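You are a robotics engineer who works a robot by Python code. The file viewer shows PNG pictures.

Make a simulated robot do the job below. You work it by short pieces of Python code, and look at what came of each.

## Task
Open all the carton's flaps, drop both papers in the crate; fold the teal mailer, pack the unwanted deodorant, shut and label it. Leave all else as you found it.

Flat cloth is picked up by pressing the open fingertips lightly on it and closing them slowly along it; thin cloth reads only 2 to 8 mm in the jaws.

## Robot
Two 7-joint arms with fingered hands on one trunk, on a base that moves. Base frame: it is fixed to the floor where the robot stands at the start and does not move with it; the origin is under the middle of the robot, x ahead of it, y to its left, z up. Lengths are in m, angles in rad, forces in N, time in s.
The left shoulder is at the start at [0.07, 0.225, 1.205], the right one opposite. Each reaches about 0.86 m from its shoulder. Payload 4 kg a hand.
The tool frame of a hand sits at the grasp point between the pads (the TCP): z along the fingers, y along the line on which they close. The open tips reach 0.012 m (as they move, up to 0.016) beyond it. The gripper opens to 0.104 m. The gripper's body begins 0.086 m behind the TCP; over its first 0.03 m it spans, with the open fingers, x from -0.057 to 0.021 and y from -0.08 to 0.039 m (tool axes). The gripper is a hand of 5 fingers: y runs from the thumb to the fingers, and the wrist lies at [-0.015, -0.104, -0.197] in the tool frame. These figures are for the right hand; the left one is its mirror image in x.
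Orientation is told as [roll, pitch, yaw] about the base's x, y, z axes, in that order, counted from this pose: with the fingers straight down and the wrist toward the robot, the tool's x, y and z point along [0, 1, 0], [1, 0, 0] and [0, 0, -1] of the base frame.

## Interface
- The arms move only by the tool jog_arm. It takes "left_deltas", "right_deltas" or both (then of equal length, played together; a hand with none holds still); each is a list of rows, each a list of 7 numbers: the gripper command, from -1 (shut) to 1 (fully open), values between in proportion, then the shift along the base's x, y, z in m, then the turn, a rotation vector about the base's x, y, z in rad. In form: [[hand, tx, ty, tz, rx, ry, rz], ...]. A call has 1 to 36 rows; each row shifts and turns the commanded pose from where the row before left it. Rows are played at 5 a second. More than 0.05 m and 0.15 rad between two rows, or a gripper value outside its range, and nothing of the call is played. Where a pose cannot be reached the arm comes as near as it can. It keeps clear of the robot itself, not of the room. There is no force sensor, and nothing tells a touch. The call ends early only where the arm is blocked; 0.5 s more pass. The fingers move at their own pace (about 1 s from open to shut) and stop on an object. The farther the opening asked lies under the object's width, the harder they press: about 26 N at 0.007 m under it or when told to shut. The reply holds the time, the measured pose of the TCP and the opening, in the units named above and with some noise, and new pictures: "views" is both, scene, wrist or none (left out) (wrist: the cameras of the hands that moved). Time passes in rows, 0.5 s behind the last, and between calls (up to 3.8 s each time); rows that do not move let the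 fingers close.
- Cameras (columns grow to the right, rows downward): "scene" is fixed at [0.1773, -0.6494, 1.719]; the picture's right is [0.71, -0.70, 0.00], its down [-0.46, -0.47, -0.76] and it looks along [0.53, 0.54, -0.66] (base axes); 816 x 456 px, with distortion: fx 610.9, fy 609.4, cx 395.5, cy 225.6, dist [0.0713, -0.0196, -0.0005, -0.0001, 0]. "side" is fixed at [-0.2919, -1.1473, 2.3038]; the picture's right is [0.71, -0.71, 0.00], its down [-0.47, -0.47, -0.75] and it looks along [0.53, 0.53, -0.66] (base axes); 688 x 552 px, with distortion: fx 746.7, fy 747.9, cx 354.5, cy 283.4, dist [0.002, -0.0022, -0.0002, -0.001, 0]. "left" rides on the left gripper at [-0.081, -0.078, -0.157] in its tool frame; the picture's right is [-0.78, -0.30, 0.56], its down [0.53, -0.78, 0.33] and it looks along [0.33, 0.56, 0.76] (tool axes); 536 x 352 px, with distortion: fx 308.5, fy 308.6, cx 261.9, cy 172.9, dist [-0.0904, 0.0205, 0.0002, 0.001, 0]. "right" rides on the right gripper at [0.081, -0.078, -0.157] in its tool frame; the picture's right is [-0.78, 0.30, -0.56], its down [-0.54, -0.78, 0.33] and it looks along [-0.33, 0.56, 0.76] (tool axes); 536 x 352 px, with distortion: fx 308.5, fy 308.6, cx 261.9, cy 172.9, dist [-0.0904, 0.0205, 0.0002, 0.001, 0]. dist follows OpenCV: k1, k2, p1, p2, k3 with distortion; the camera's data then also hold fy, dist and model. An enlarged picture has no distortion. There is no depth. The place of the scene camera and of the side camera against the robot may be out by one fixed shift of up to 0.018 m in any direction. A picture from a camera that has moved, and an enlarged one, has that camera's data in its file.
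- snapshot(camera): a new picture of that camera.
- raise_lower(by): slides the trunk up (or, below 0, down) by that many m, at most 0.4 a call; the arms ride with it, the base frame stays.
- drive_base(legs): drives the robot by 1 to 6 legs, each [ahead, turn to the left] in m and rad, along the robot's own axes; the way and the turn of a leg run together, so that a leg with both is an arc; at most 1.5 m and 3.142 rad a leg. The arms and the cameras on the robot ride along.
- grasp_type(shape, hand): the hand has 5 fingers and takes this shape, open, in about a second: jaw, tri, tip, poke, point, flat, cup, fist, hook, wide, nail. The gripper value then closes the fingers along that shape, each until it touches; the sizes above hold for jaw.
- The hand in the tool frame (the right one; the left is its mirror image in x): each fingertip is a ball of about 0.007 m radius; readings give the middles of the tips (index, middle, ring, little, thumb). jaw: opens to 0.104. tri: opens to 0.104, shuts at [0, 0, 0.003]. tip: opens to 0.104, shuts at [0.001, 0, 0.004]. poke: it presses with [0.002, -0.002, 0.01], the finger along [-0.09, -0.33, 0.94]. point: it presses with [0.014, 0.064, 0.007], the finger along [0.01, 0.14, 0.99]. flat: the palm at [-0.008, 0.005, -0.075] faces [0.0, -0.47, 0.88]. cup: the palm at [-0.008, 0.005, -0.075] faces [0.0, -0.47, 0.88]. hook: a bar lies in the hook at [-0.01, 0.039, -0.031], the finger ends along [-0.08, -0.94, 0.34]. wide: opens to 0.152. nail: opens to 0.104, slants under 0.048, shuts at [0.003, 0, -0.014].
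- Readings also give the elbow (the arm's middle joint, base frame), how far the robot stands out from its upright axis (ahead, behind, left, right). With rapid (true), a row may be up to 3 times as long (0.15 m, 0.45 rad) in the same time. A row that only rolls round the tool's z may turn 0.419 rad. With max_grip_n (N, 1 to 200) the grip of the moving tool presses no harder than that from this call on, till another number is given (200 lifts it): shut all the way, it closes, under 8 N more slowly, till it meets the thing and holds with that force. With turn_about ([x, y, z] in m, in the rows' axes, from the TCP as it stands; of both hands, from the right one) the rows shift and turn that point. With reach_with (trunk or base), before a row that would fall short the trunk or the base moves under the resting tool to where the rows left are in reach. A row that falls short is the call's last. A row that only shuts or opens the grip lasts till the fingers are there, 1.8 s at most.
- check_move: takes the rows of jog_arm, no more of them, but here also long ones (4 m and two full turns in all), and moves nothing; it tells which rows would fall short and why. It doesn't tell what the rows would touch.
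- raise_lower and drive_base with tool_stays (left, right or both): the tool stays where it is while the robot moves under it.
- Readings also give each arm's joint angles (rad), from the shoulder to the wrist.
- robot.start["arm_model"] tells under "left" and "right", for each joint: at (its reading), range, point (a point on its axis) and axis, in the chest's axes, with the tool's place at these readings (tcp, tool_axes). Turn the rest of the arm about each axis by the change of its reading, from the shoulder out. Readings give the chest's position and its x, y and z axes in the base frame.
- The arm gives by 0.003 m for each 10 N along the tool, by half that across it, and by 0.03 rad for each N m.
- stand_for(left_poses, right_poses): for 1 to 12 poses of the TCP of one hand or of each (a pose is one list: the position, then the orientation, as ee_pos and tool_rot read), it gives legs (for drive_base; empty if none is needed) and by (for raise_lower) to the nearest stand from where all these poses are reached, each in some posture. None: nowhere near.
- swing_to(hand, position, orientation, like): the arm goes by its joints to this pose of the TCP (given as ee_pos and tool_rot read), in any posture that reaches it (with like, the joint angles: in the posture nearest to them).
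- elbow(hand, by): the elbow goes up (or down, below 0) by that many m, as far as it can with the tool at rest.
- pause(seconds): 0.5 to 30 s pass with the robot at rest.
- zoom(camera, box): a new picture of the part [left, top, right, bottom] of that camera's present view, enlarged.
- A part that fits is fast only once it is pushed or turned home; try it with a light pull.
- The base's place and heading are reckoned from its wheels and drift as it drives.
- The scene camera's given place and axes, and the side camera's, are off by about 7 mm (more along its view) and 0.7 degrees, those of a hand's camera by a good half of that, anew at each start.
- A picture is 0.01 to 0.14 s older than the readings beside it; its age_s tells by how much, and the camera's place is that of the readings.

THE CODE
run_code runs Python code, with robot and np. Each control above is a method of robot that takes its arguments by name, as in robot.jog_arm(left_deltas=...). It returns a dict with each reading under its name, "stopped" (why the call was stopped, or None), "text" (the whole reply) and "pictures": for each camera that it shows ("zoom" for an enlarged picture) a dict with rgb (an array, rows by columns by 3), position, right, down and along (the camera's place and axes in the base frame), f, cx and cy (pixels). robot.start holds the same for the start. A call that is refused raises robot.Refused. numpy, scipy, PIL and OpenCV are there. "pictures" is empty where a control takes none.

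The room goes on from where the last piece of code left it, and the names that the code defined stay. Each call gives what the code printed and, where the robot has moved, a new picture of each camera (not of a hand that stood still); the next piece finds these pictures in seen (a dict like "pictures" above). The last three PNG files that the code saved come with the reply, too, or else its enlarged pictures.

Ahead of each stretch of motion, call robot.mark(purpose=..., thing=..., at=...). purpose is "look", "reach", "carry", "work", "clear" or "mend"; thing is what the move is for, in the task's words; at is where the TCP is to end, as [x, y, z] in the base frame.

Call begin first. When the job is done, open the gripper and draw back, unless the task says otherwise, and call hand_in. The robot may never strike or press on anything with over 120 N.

Request:
begin()

```text
The code runs in /workdir/runs/start0.
time_s: 0.0
left_ee_pos: [0.4864, 0.1115, 0.9714]
left_tool_rot: [0.001, 0.0, 0.001]
left_finger_gap: 0.1037
left_shape: jaw
left_fingertips: [[-0.0064, 0.0578, 0.003], [0.0116, 0.0592, 0.0037], [0.0283, 0.0597, -0.0006], [0.0428, 0.0575, -0.0189], [0.0003, -0.0593, 0.0022]]
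left_joint angles: [0.461, 0.049, -0.384, 2.194, -0.028, -2.004, 0.375]
left_elbow: [0.2331, 0.237, 0.9197]
right_ee_pos: [0.5292, -0.3396, 0.9031]
right_tool_rot: [-0.001, -0.001, 0.001]
right_finger_gap: 0.1037
right_shape: jaw
right_fingertips: [[0.0062, 0.0574, 0.0027], [-0.0111, 0.0588, 0.0033], [-0.0279, 0.0583, 0.0002], [-0.043, 0.0574, -0.0192], [-0.0001, -0.0593, 0.0024]]
right_joint angles: [0.283, 0.773, -0.147, 1.953, 0.646, -1.405, 0.37]
right_elbow: [0.1534, -0.453, 0.9815]
trunk travel left (down, up): [-0.7, 0.24]
robot x, y, heading: [0.0027, -0.0012, 0.0]
stands out: [0.605, 0.27, 0.308, 0.532]
chest position: [0.0013, 0.0001, 1.2059]
chest axes: [[1.0, 0.0, -0.0001], [0.0, 1.0, 0.0001], [0.0001, -0.0001, 1.0]]
at 0 s; pictures: scene, right, left, side
```

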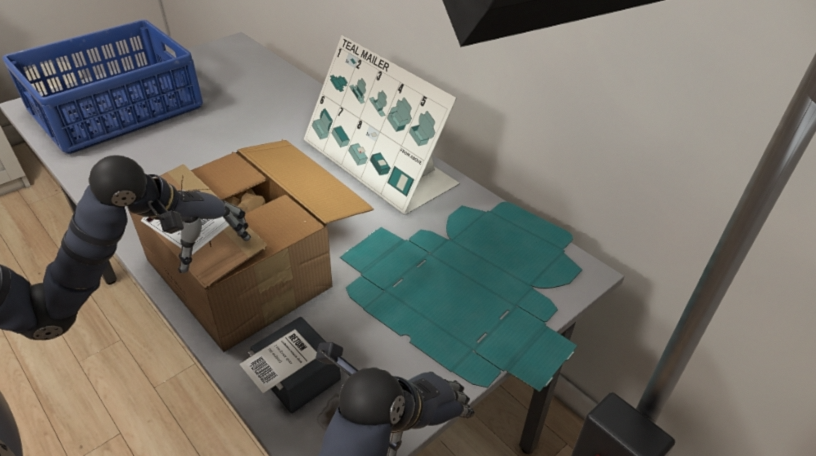

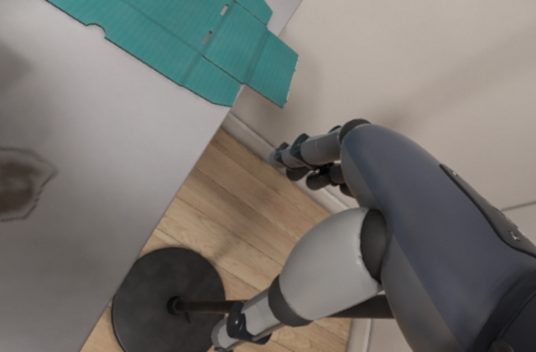

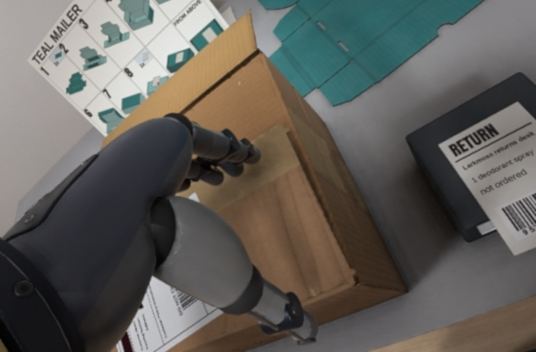

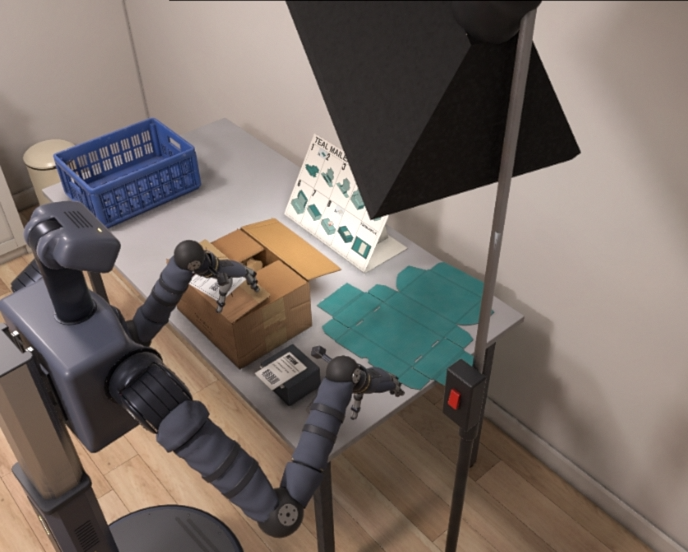

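```python
from PIL import Image
import cv2
def sv(p,name):
    Image.fromarray(p['rgb']).save(name)
r=robot.zoom(camera='scene',box=[295,25,475,225]); sv(r['pictures']['zoom'],'z1.png'); print(r['text'])
r=robot.zoom(camera='scene',box=[120,120,390,360]); sv(r['pictures']['zoom'],'z2.png')
r=robot.zoom(camera='scene',box=[330,190,600,400]); sv(r['pictures']['zoom'],'z3.png')
print({k:v for k,v in r['pictures']['zoom'].items() if k!='rgb'}, r['pictures']['zoom']['rgb'].shape)
print(robot.start.keys())
print(robot.start['arm_model'])
for k,p in robot.start['pictures'].items(): print(k,{a:b for a,b in p.items() if a!='rgb'})
```

```text
2.28 times; it has an f, cx and cy of its own
{'position': array([ 0.1773, -0.6494,  1.719 ]), 'right': array([ 0.7121, -0.7021,  0.    ]), 'down': array([-0.4602, -0.4667, -0.7552]), 'along': array([ 0.5303,  0.5378, -0.6555]), 'f': 1320.3, 'cx': 259.4, 'cy': 77.0, 'age_s': 0.08} (453, 816, 3)
dict_keys(['stopped', 'text', 'time_s', 'left_ee_pos', 'left_tool_rot', 'left_finger_gap', 'left_shape', 'left_fingertips', 'left_joint angles', 'left_elbow', 'right_ee_pos', 'right_tool_rot', 'right_finger_gap', 'right_shape', 'right_fingertips', 'right_joint angles', 'right_elbow', 'trunk travel left (down, up)', 'robot x, y, heading', 'stands out', 'chest position', 'chest axes', 'pictures', 'arm_model'])
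{'left': {'at': [0.46129, 0.04852, -0.38467, 2.19318, -0.02723, -2.00381, 0.37559], 'range': [[-1.15192, 2.96706], [-0.40143, 2.56563], [-2.56563, 2.56563], [0.03491, 2.51327], [-2.86234, 2.86234], [-2.00713, 2.00713], [-3.00197, 3.00197]], 'point': [[0.0698, 0.1551, 0.0001], [0.0698, 0.2251, 0.0001], [0.1138, 0.2299, -0.0885], [0.2333, 0.2336, -0.2872], [0.2921, 0.197, -0.2134], [0.381, 0.1269, -0.0356], [0.4141, 0.1269, -0.0795]], 'axis': [[0.0, -1.0, 0.0001], [0.8954, 0.0001, 0.4452], [-0.4446, -0.0485, 0.8944], [-0.3161, -0.9258, -0.2073], [-0.4217, 0.3328, -0.8434], [-0.2929, -0.9303, -0.2207], [-0.6019, 0.0001, 0.7986]], 'slides': [False, False, False, False, False, False, False], 'tcp': [0.4855, 0.1119, -0.2329], 'tool_axes': [[-0.0001, 1.0, -0.0001], [1.0, 0.0001, 0.0001], [0.0001, -0.0001, -1.0]]}, 'right': {'at': [0.28257, 0.77336, -0.14678, 1.9532, 0.64612, -1.40499, 0.37036], 'range': [[-1.15192, 2.96706], [-0.40143, 2.56563], [-2.56563, 2.56563], [0.03491, 2.51327], [-2.86234, 2.86234], [-2.00713, 2.00713], [-3.00197, 3.00197]], 'point': [[0.0698, -0.1549, 0.0001], [0.0698, -0.2249, 0.0001], [0.0896, -0.294, -0.0679], [0.1553, -0.4533, -0.2231], [0.2489, -0.43, -0.1927], [0.4246, -0.3546, -0.1039], [0.4577, -0.3546, -0.1478]], 'axis': [[0.0, -1.0, 0.0001], [-0.9603, 0.0, -0.2789], [0.1996, -0.6986, -0.6871], [-0.0523, -0.7078, 0.7045], [0.8333, 0.3578, 0.4213], [0.2896, -0.9318, 0.2186], [0.6019, -0.0002, -0.7986]], 'slides': [False, False, False, False, False, False, False], 'tcp': [0.5291, -0.3396, -0.3011], 'tool_axes': [[-0.0006, 1.0, -0.0007], [1.0, 0.0006, 0.0001], [0.0001, -0.0007, -1.0]]}}
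scene {'position': array([ 0.1773, -0.6494,  1.719 ]), 'right': array([ 0.7121, -0.7021,  0.    ]), 'down': array([-0.4602, -0.4667, -0.7552]), 'along': array([ 0.5303,  0.5378, -0.6555]), 'f': 610.9, 'cx': 395.5, 'cy': 225.6, 'fy': 609.4, 'dist': array([ 0.0713, -0.0196, -0.0005, -0.0001,  0.    ]), 'model': 'radial', 'age_s': 0.08}
right {'position': array([ 0.452 , -0.2579,  1.0603]), 'right': array([ 0.2961, -0.7762,  0.5567]), 'down': array([-0.7758, -0.5354, -0.3339]), 'along': array([ 0.5573, -0.3331, -0.7607]), 'f': 308.5, 'cx': 261.9, 'cy': 172.9, 'fy': 308.6, 'dist': array([-0.0904,  0.0205,  0.0002,  0.001 ,  0.    ]), 'model': 'radial', 'age_s': 0.025}
left {'position': array([0.4072, 0.0307, 1.1295]), 'right': array([-0.295 , -0.7761, -0.5574]), 'down': array([-0.7773,  0.5341, -0.3323]), 'along': array([ 0.5556,  0.3353, -0.7609]), 'f': 308.5, 'cx': 261.9, 'cy': 172.9, 'fy': 308.6, 'dist': array([-0.0904,  0.0205,  0.0002,  0.001 ,  0.    ]), 'model': 'radial', 'age_s': 0.024}
side {'position': array([-0.2919, -1.1473,  2.3038]), 'right': array([ 0.7091, -0.7051,  0.    ]), 'down': array([-0.4669, -0.4696, -0.7493]), 'along': array([ 0.5283,  0.5313, -0.6622]), 'f': 746.7, 'cx': 354.5, 'cy': 283.4, 'fy': 747.9, 'dist': array([ 0.002 , -0.0022, -0.0002, -0.001 ,  0.    ]), 'model': 'radial', 'age_s': 0.053}
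at 0 s; pictures: z1.png, z2.png, z3.png
```

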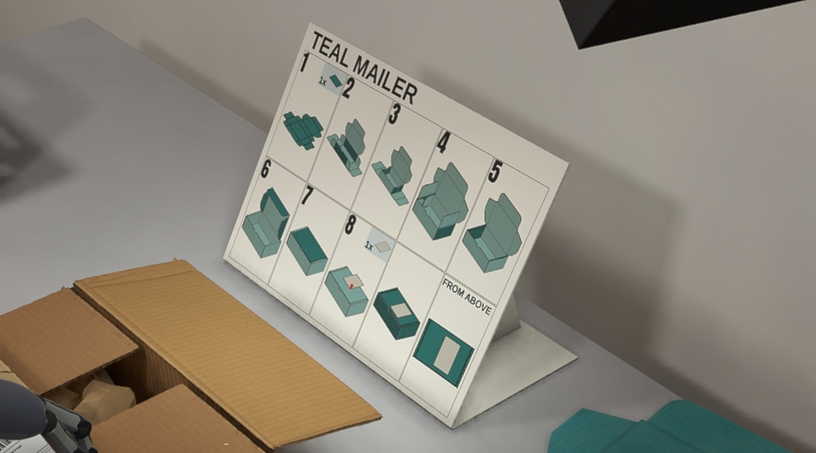

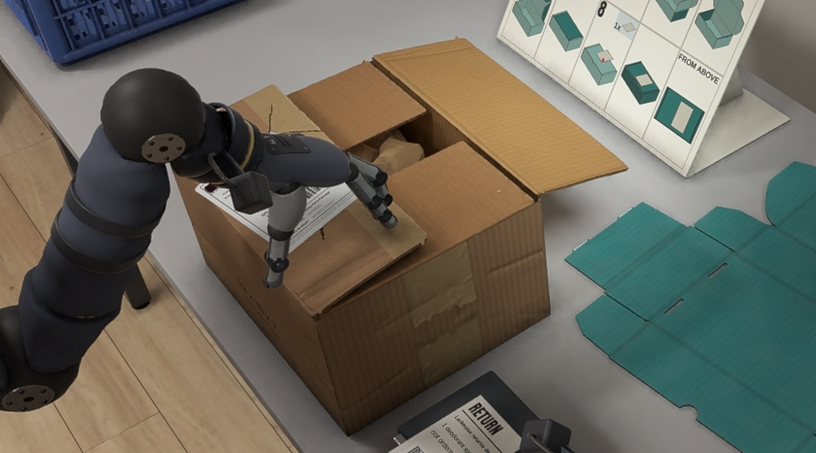

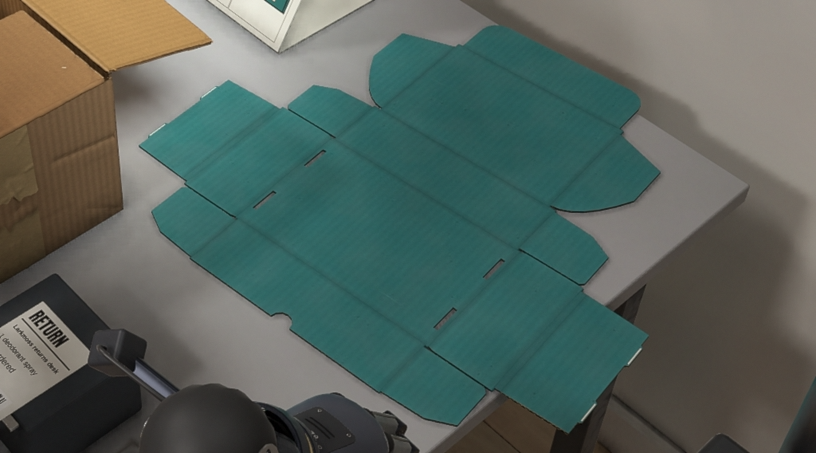

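```python
def zm(cam,box,name,scale=1):
    r=robot.zoom(camera=cam,box=box); p=r['pictures']['zoom']
    im=Image.fromarray(p['rgb'])
    if scale!=1: im=im.resize((int(im.width*scale),int(im.height*scale)),Image.LANCZOS)
    im.save(name); return p
zm('scene',[320,50,450,125],'z1.png',1.6)
zm('scene',[340,85,460,155],'z2.png',1.6)
zm('scene',[300,105,436,205],'z3.png',1.6)
```

```text
at 0 s; pictures: z1.png, z2.png, z3.png
```

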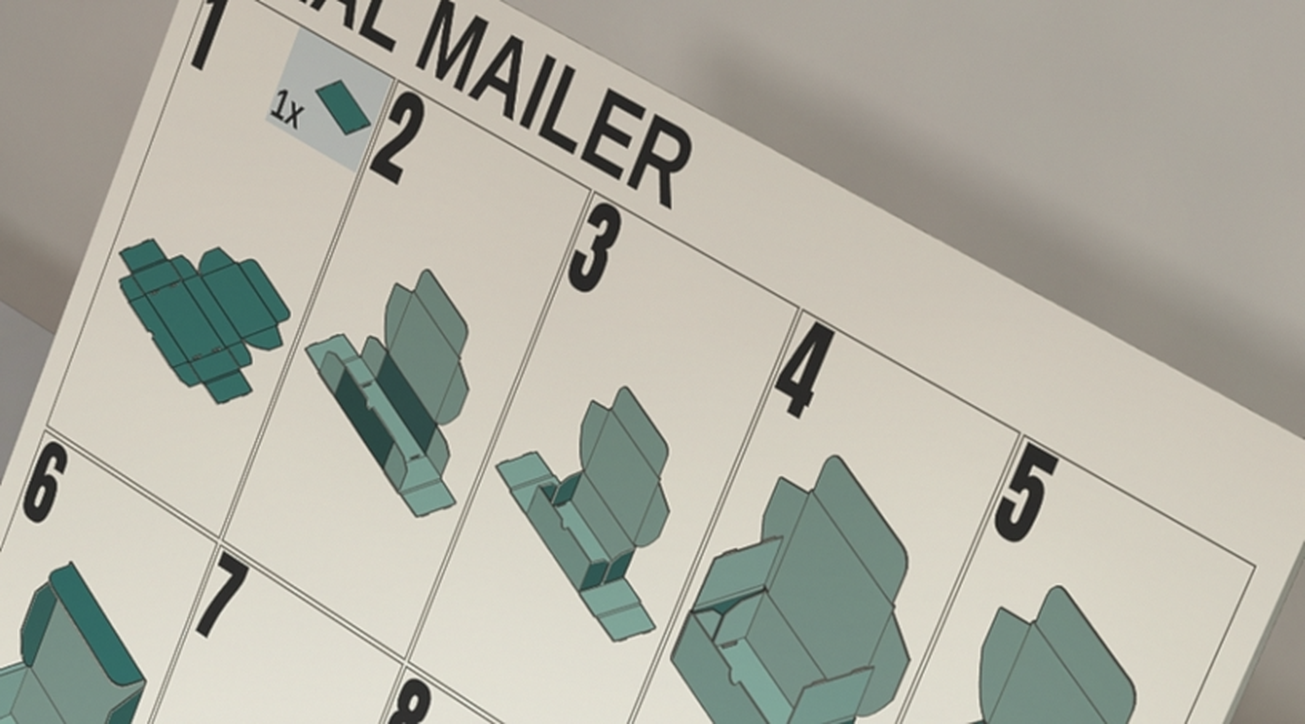

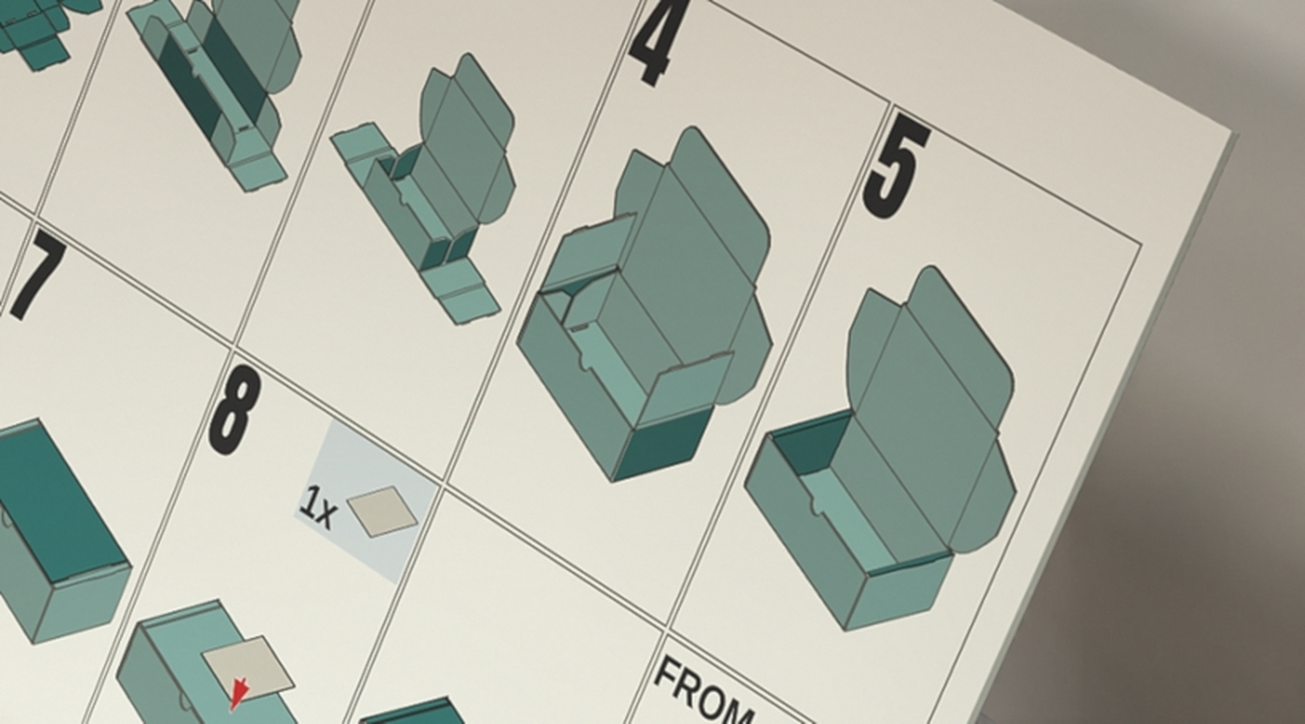

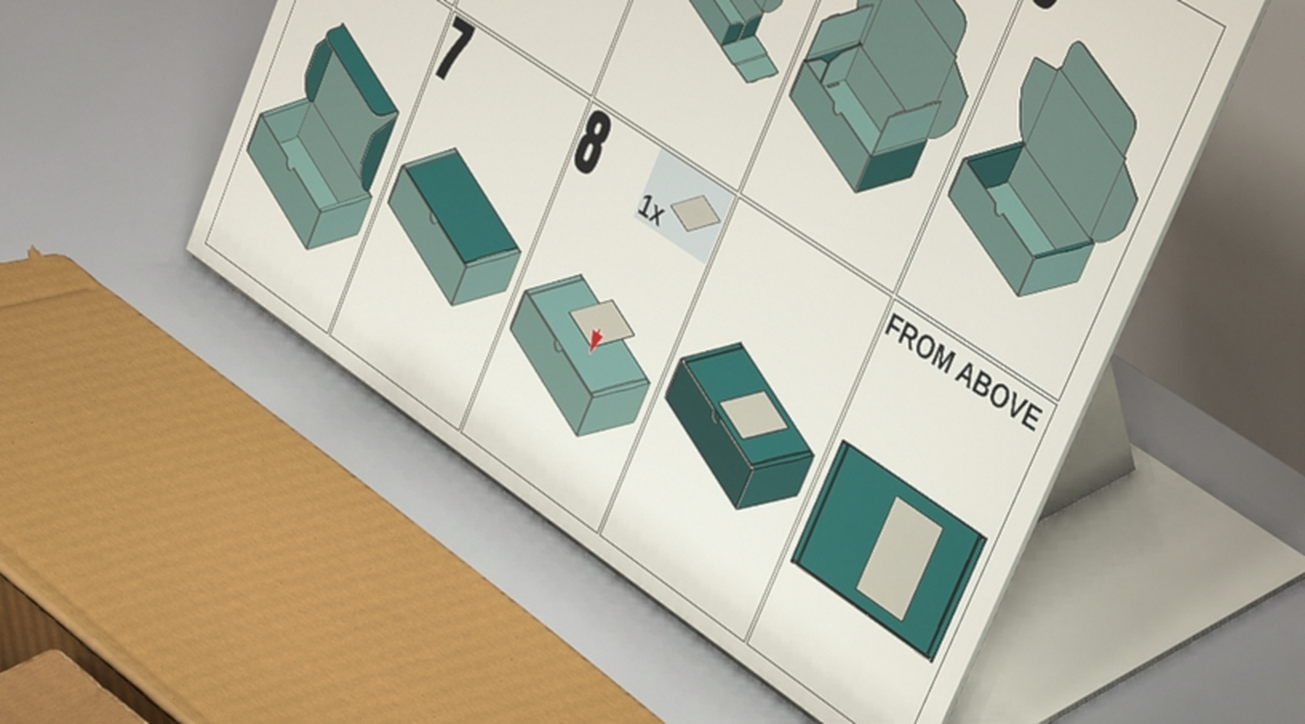

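```python
zm('scene',[225,305,360,420],'z1.png',1.5)
zm('left',[380,50,536,270],'z2.png',1.5)
zm('side',[160,200,350,380],'z3.png',1.5)
```

```text
at 0 s; pictures: z1.png, z2.png, z3.png
```

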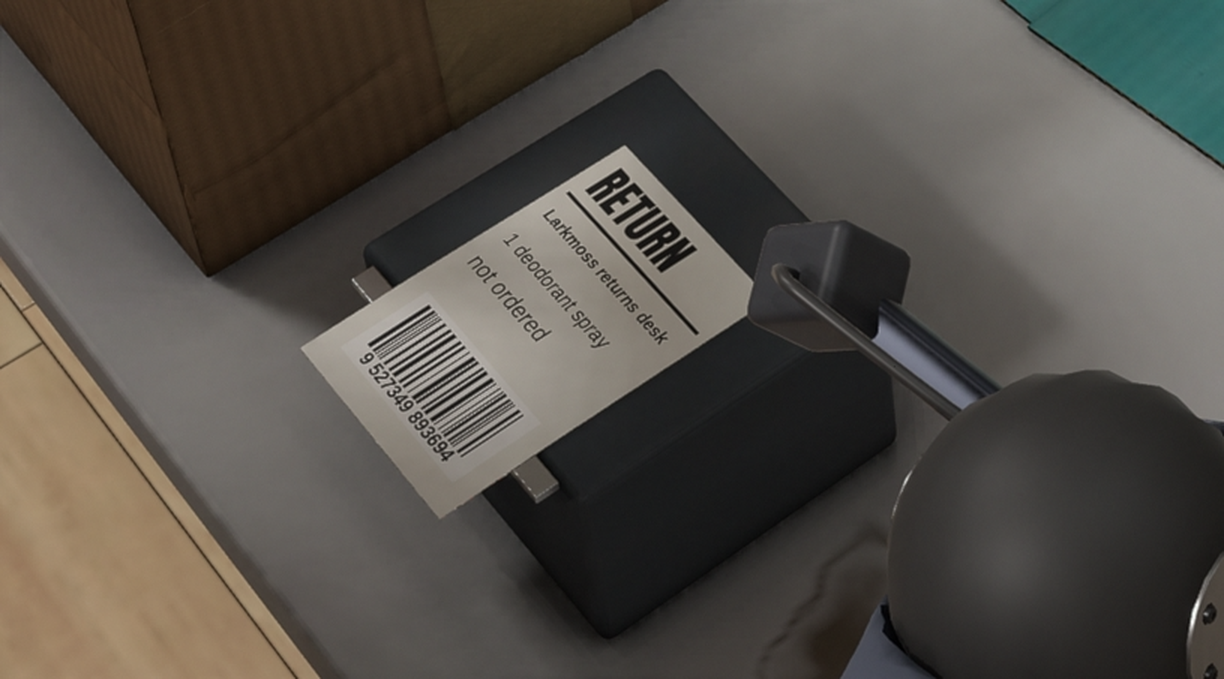

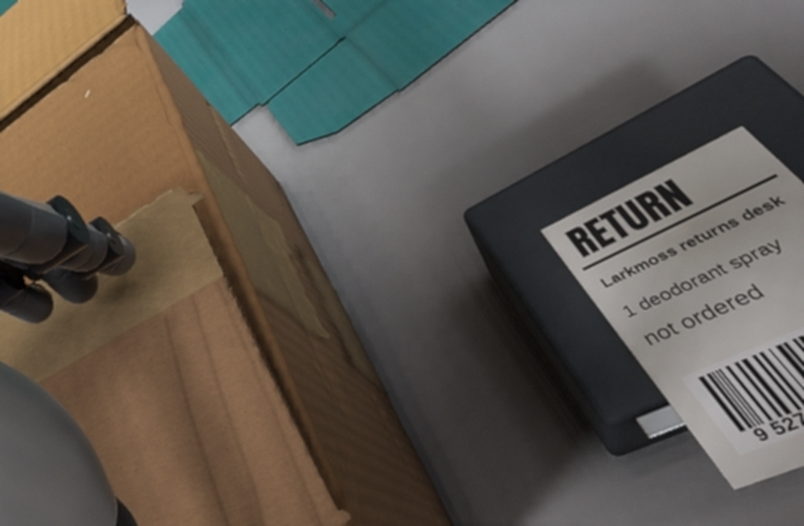

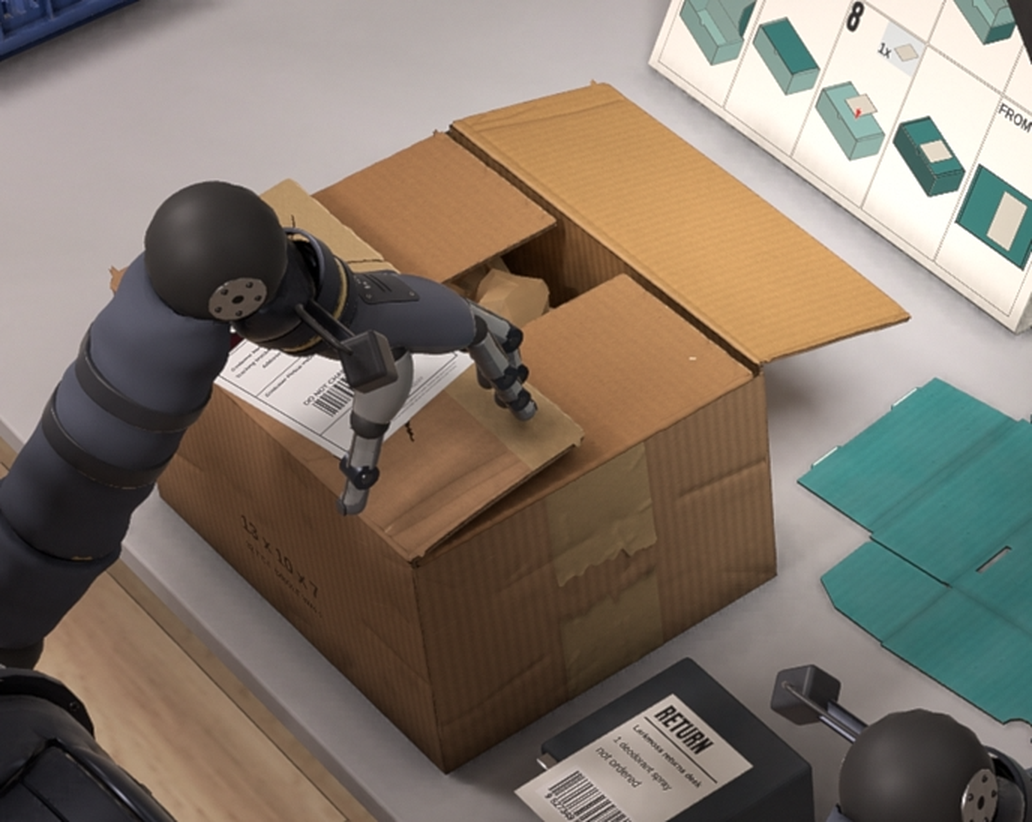

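```python
from scipy.spatial.transform import Rotation as Rot
from scipy.optimize import least_squares
np.set_printoptions(precision=4,suppress=True,linewidth=160)
def ray(p,uv):
    u,v=uv
    f=p['f']; fy=p.get('fy',f)
    if 'dist' in p and p['dist'] is not None:
        K=np.array([[f,0,p['cx']],[0,fy,p['cy']],[0,0,1.]])
        x,y=cv2.undistortPoints(np.array([[[u,v]]],float),K,np.array(p['dist'],float))[0,0]
    else:
        x=(u-p['cx'])/f; y=(v-p['cy'])/fy
    d=x*np.array(p['right'])+y*np.array(p['down'])+np.array(p['along'])
    return np.array(p['position'],float),d/np.linalg.norm(d)
def proj(p,X):
    X=np.atleast_2d(X)-np.array(p['position'])
    c=np.stack([X@np.array(p['right']),X@np.array(p['down']),X@np.array(p['along'])],1)
    x=c[:,0]/c[:,2]; y=c[:,1]/c[:,2]
    if 'dist' in p and p['dist'] is not None:
        k1,k2,p1,p2,k3=p['dist']; r2=x*x+y*y; g=1+k1*r2+k2*r2*r2+k3*r2**3
        x,y=x*g+2*p1*x*y+p2*(r2+2*x*x), y*g+p1*(r2+2*y*y)+2*p2*x*y
    return np.stack([p['f']*x+p['cx'],p.get('fy',p['f'])*y+p['cy']],1)
def onz(p,uv,z):
    o,d=ray(p,uv); return o+d*(z-o[2])/d[2]
def onplane(p,uv,P,n):
    o,d=ray(p,uv); n=np.array(n,float); return o+d*((np.array(P)-o)@n)/(d@n)
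def tri(*obs):
    A=np.zeros((3,3)); b=np.zeros(3); rs=[ray(p,uv) for p,uv in obs]
    for o,d in rs:
        M=np.eye(3)-np.outer(d,d); A+=M; b+=M@o
    X=np.linalg.solve(A,b)
    return X,[round(float(np.linalg.norm(np.cross(X-o,d))),4) for o,d in rs]
def scaled(p,s):
    q=dict(p); im=Image.fromarray(p['rgb']); w,h=im.size
    im=im.resize((int(round(w*s)),int(round(h*s))),Image.LANCZOS); q['rgb']=np.array(im)
    sx=im.width/w; sy=im.height/h
    q['f']=p['f']*sx; q['fy']=p.get('fy',p['f'])*sy; q['cx']=(p['cx']+.5)*sx-.5; q['cy']=(p['cy']+.5)*sy-.5
    return q
def Z(cam,box,name,s=1.5):
    p=robot.zoom(camera=cam,box=box)['pictures']['zoom']; q=scaled(p,s); sv(q,name); return q
S0=robot.start['pictures']
A=Z('scene',[330,190,630,400],'z1.png',1.7)
B=Z('right',[30,0,330,140],'z2.png',2.5)
C=Z('left',[230,0,500,130],'z3.png',2.5)
```

```text
at 0 s; pictures: z1.png, z2.png, z3.png
```

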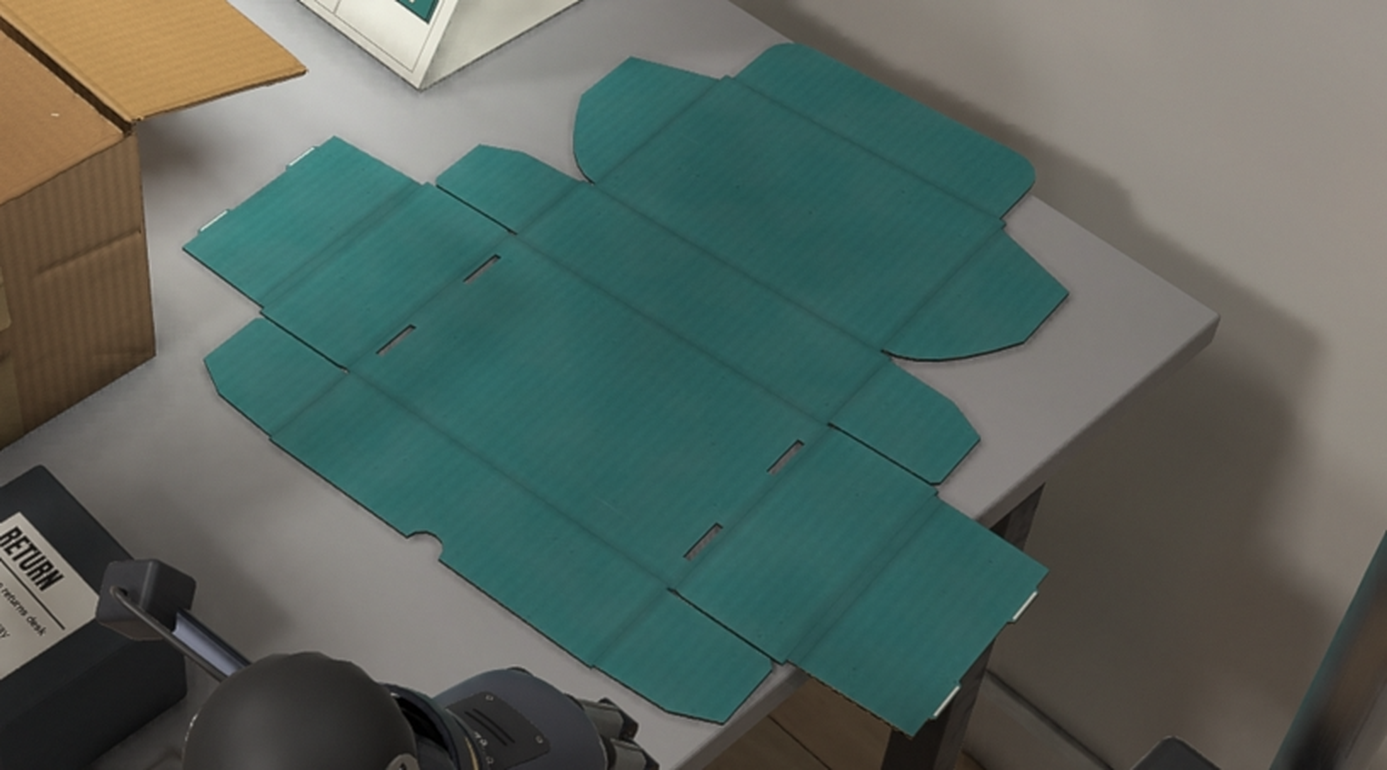

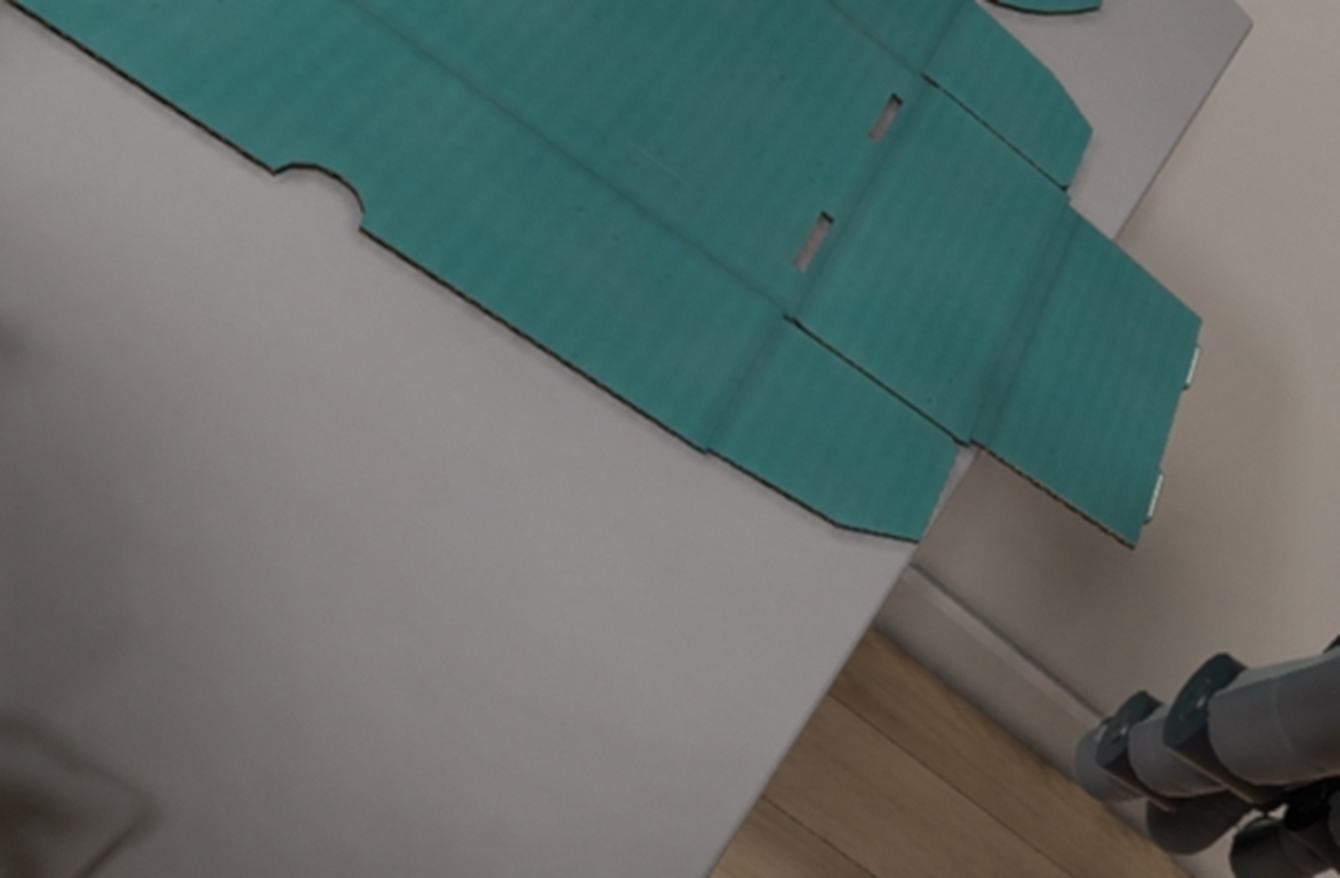

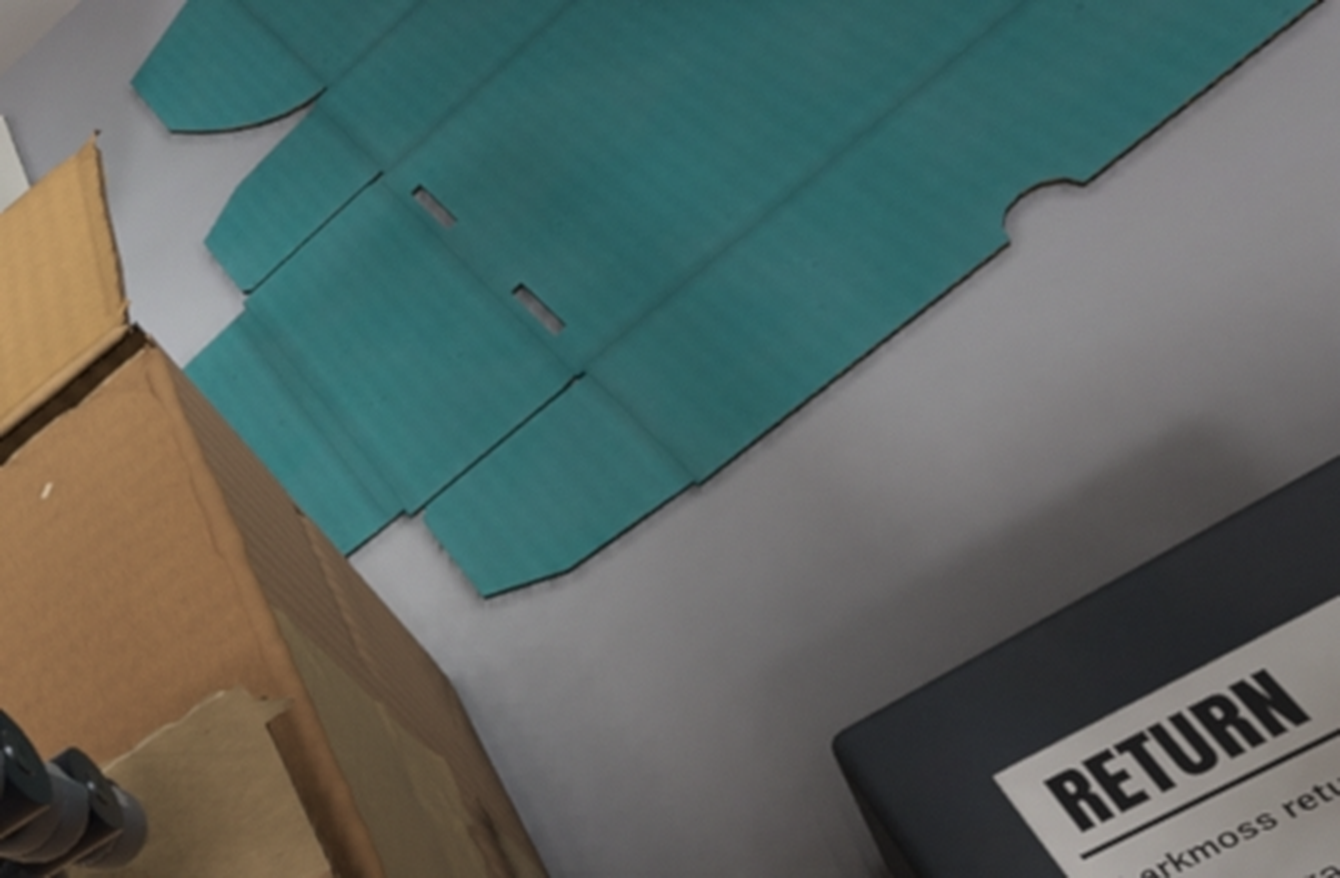

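```python
pts={
'notchL':[(A,(406,535)),(B,(274,171)),(C,(1008,242))],
'notchR':[(A,(440,559)),(B,(361,228)),(C,(1085,182))],
'FRcorner':[(A,(594,667)),(B,(707,450))],
'FRear_tip':[(A,(724,722)),(B,(918,540))],
'FRbase':[(A,(669,589)),(B,(786,316))],
'BRbase':[(A,(830,423)),(B,(925,76))],
'Rin_f':[(A,(916,735)),(B,(1134,545))],
'Rin_b':[(A,(1048,570)),(B,(1201,319))],
'BRear':[(A,(980,438)),(B,(1093,128))],
'tablecorner':[(A,(1219,316)),(B,(1251,22))],
'FLcorner':[(A,(271,438)),(C,(699,484))],
'FLear':[(A,(204,359)),(C,(485,596))],
'FLbase':[(A,(348,370)),(C,(584,374))],
'BLbase':[(A,(516,233)),(C,(382,173))],
'BLear':[(A,(480,145)),(C,(205,241))],
'Lwing':[(A,(631,57)),(C,(132,82))],
'lidBL':[(A,(594,182)),(C,(325,89))],
}
for k,v in pts.items(): print(k,*tri(*v))
D=Z('side',[300,240,530,410],'z1.png',1.7)
E=Z('scene',[120,120,390,360],'z2.png',1.9)
F=Z('left',[100,0,536,352],'z3.png',2.5)
```

```text
notchL [ 0.7113 -0.1188  0.7584] [0.0164, 0.0088, 0.0084]
notchR [ 0.713  -0.1418  0.7581] [0.016, 0.0084, 0.0083]
FRcorner [ 0.7224 -0.2433  0.7625] [0.011, 0.011]
FRear_tip [ 0.7429 -0.3099  0.7638] [0.0108, 0.0108]
FRbase [ 0.7916 -0.2376  0.7573] [0.011, 0.011]
BRbase [ 0.9528 -0.2251  0.751 ] [0.0108, 0.0108]
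Rin_f [ 0.8069 -0.3803  0.7609] [0.0103, 0.0103]
Rin_b [ 0.9438 -0.3704  0.7592] [0.01, 0.01]
BRear [ 1.0007 -0.2918  0.7554] [0.0098, 0.0098]
tablecorner [ 1.1882 -0.3353  0.7509] [0.0094, 0.0094]
FLcorner [ 0.7022 -0.0173  0.768 ] [0.013, 0.013]
FLear [0.7135 0.0511 0.7702] [0.0135, 0.0135]
FLbase [ 0.7687 -0.0111  0.7659] [0.0141, 0.0141]
BLbase [0.9262 0.0006 0.7589] [0.0148, 0.0148]
BLear [0.9717 0.0726 0.7572] [0.015, 0.015]
Lwing [1.1125 0.0644 0.7538] [0.0155, 0.0155]
lidBL [ 0.9972 -0.0016  0.7569] [0.015, 0.015]
at 0 s; pictures: z1.png, z2.png, z3.png
```

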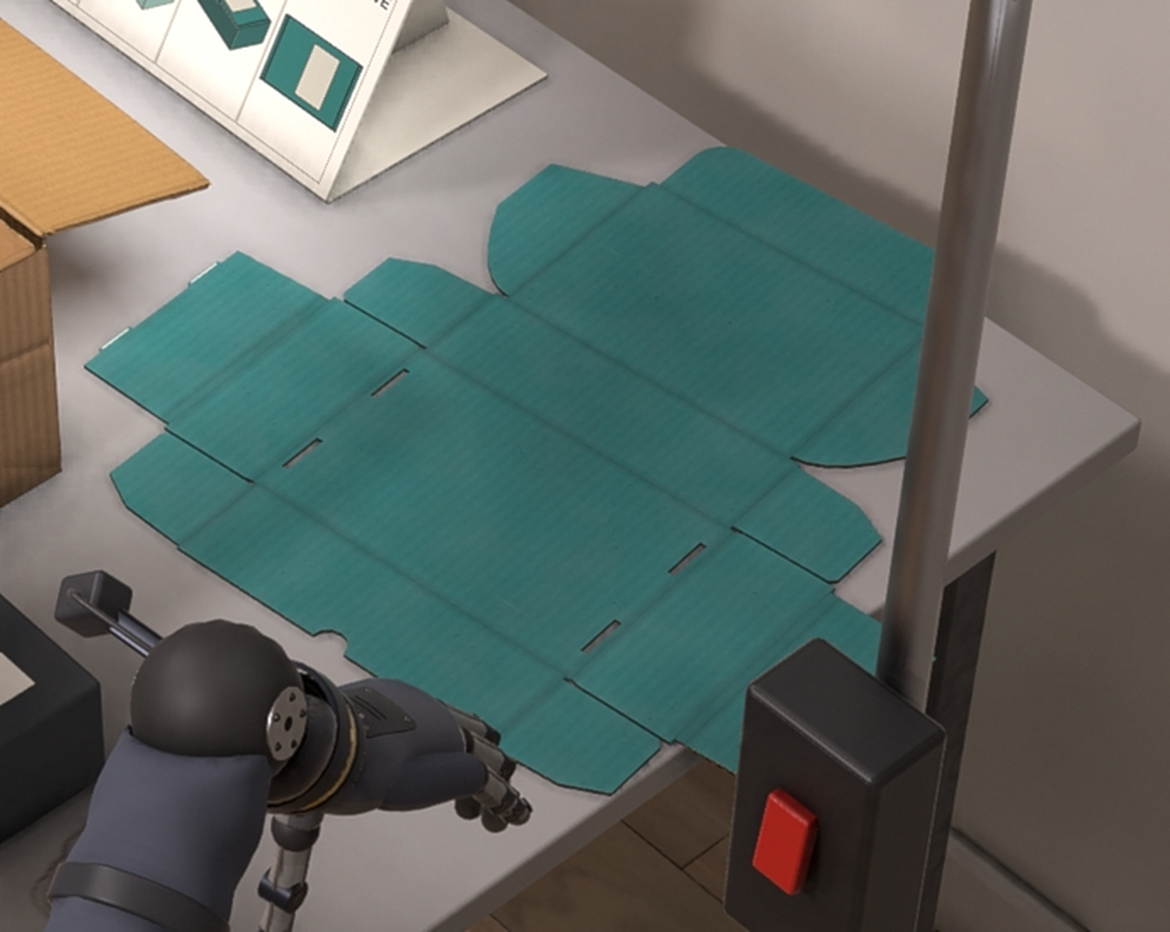

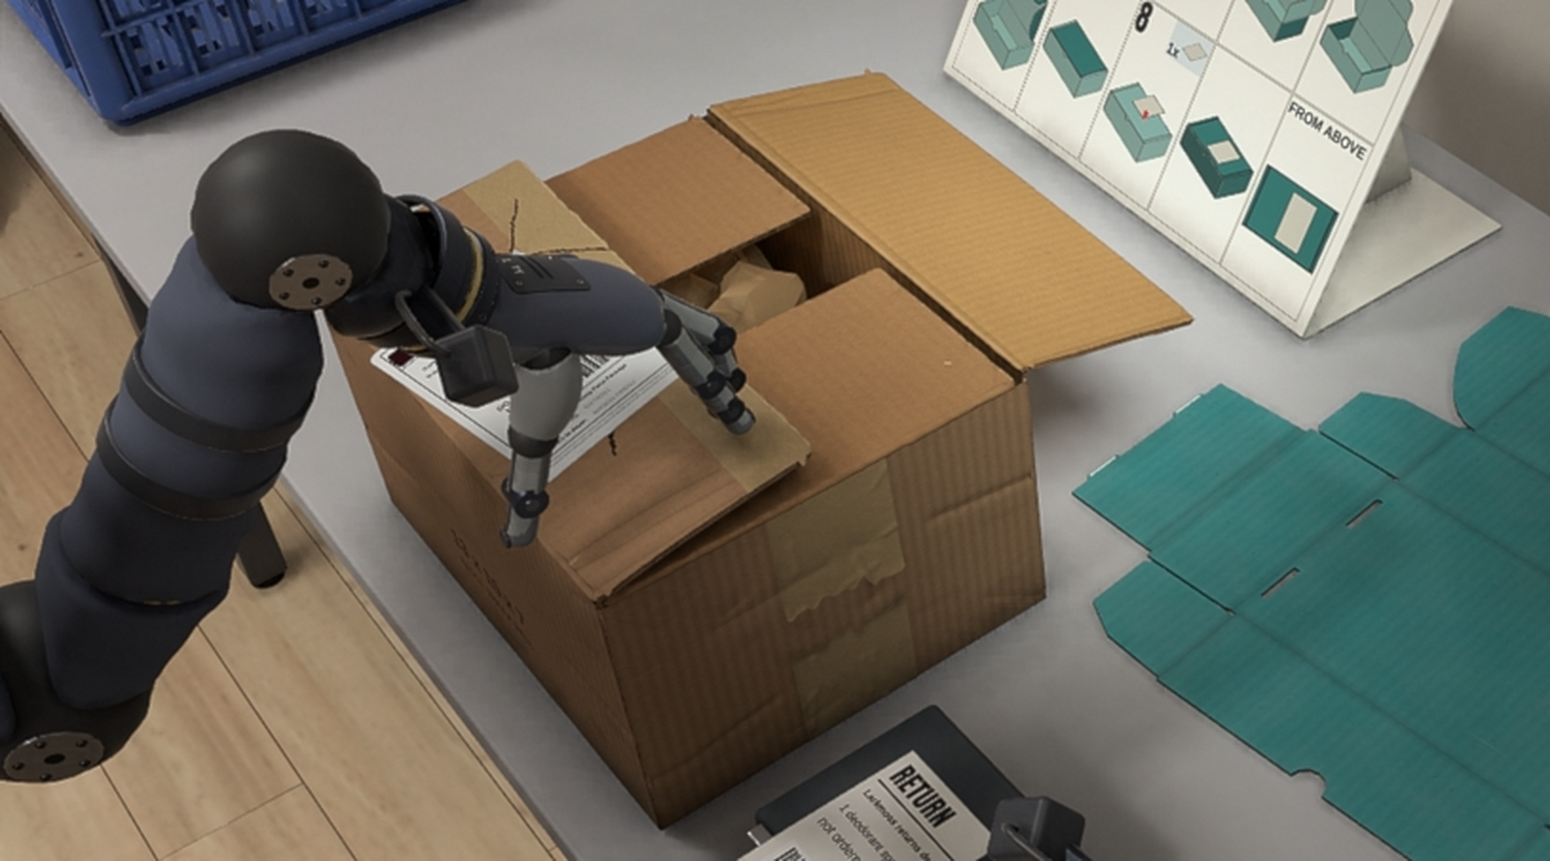

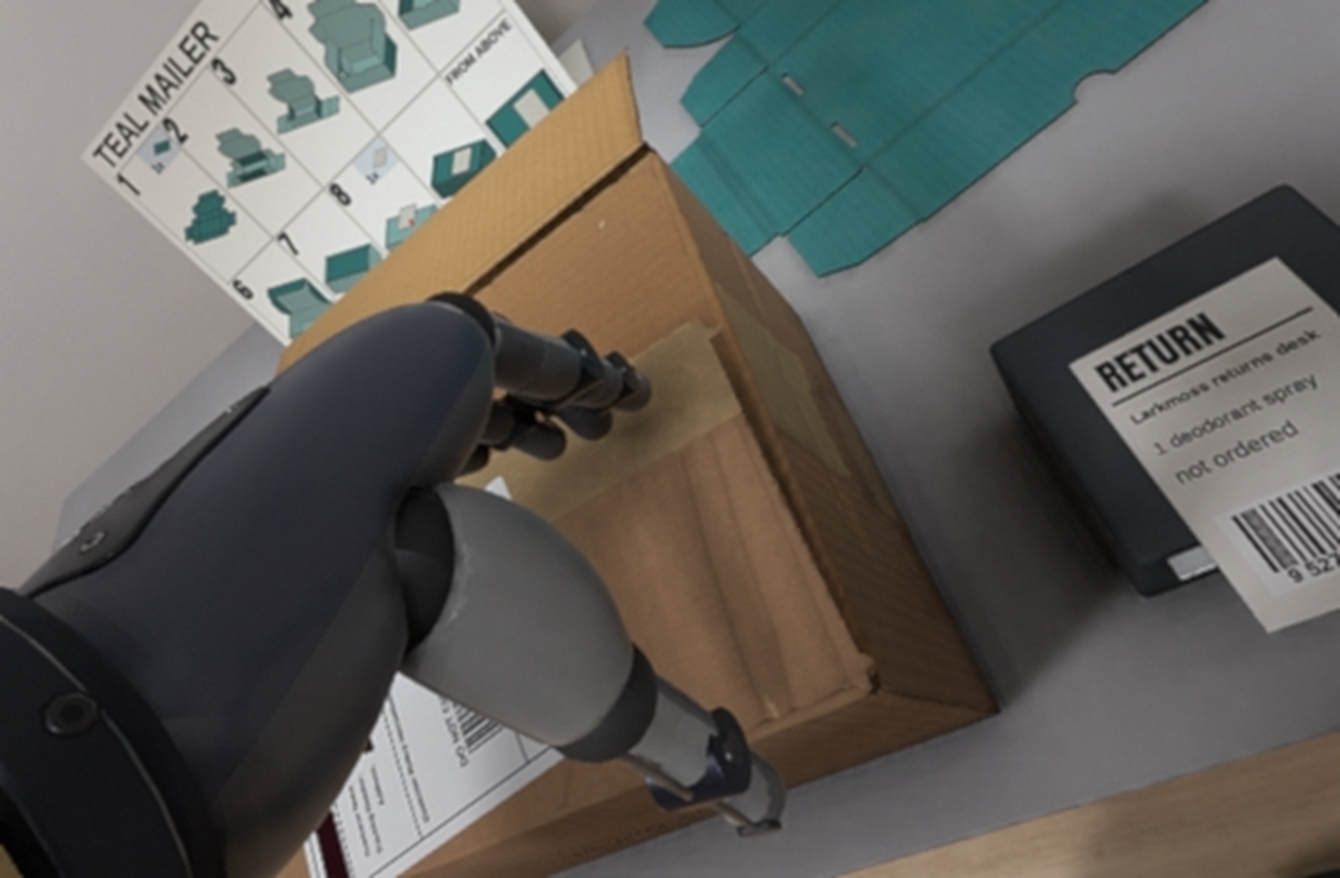

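```python
R0=np.array([[0,1,0],[1,0,0],[0,0,-1.]]).T
def Rm(rpy): return Rot.from_euler('xyz',rpy).as_matrix()@R0
def rpy_of(R): return Rot.from_matrix(R@R0.T).as_euler('xyz')
def tips(r,h): return np.array(r[h+'_ee_pos'])+np.array(r[h+'_fingertips'])@Rm(r[h+'_tool_rot']).T
def draw(p,X,name=None,col=(255,0,0),rad=None,img=None,lab=False):
    im=p['rgb'].copy() if img is None else img
    X=np.atleast_2d(X)
    for i,(x,uv) in enumerate(zip(X,proj(p,X))):
        rr=3 if rad is None else int(round(p['f']*rad/((x-p['position'])@p['along'])))
        if np.all(np.abs(uv)<1e4):
            cv2.circle(im,(int(round(uv[0])),int(round(uv[1]))),max(rr,1),col,1,cv2.LINE_AA)
            if lab: cv2.putText(im,str(i),(int(uv[0])+4,int(uv[1])-4),0,0.45,col,1)
    if name: Image.fromarray(im).save(name)
    return im
st=robot.start
G=Z('scene',[160,190,280,290],'z1.png',1.5); draw(G,tips(st,'left'),'z1.png',rad=.007)
H=Z('scene',[380,370,500,456],'z2.png',1.5); draw(H,tips(st,'right'),'z2.png',rad=.007)
I=Z('side',[200,250,300,330],'z3.png',1.5); draw(I,tips(st,'left'),'z3.png',rad=.007)
print(tips(st,'left'),tips(st,'right'))
```

```text
[[0.5442 0.1052 0.9684]
 [0.5456 0.1232 0.9677]
 [0.5461 0.1399 0.972 ]
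 [0.5439 0.1543 0.9903]
 [0.4271 0.1117 0.9692]] [[ 0.5866 -0.3333  0.9005]
 [ 0.588  -0.3506  0.8999]
 [ 0.5875 -0.3674  0.903 ]
 [ 0.5866 -0.3825  0.9224]
 [ 0.4699 -0.3398  0.9006]]
at 0 s; pictures: z1.png, z2.png, z3.png
```

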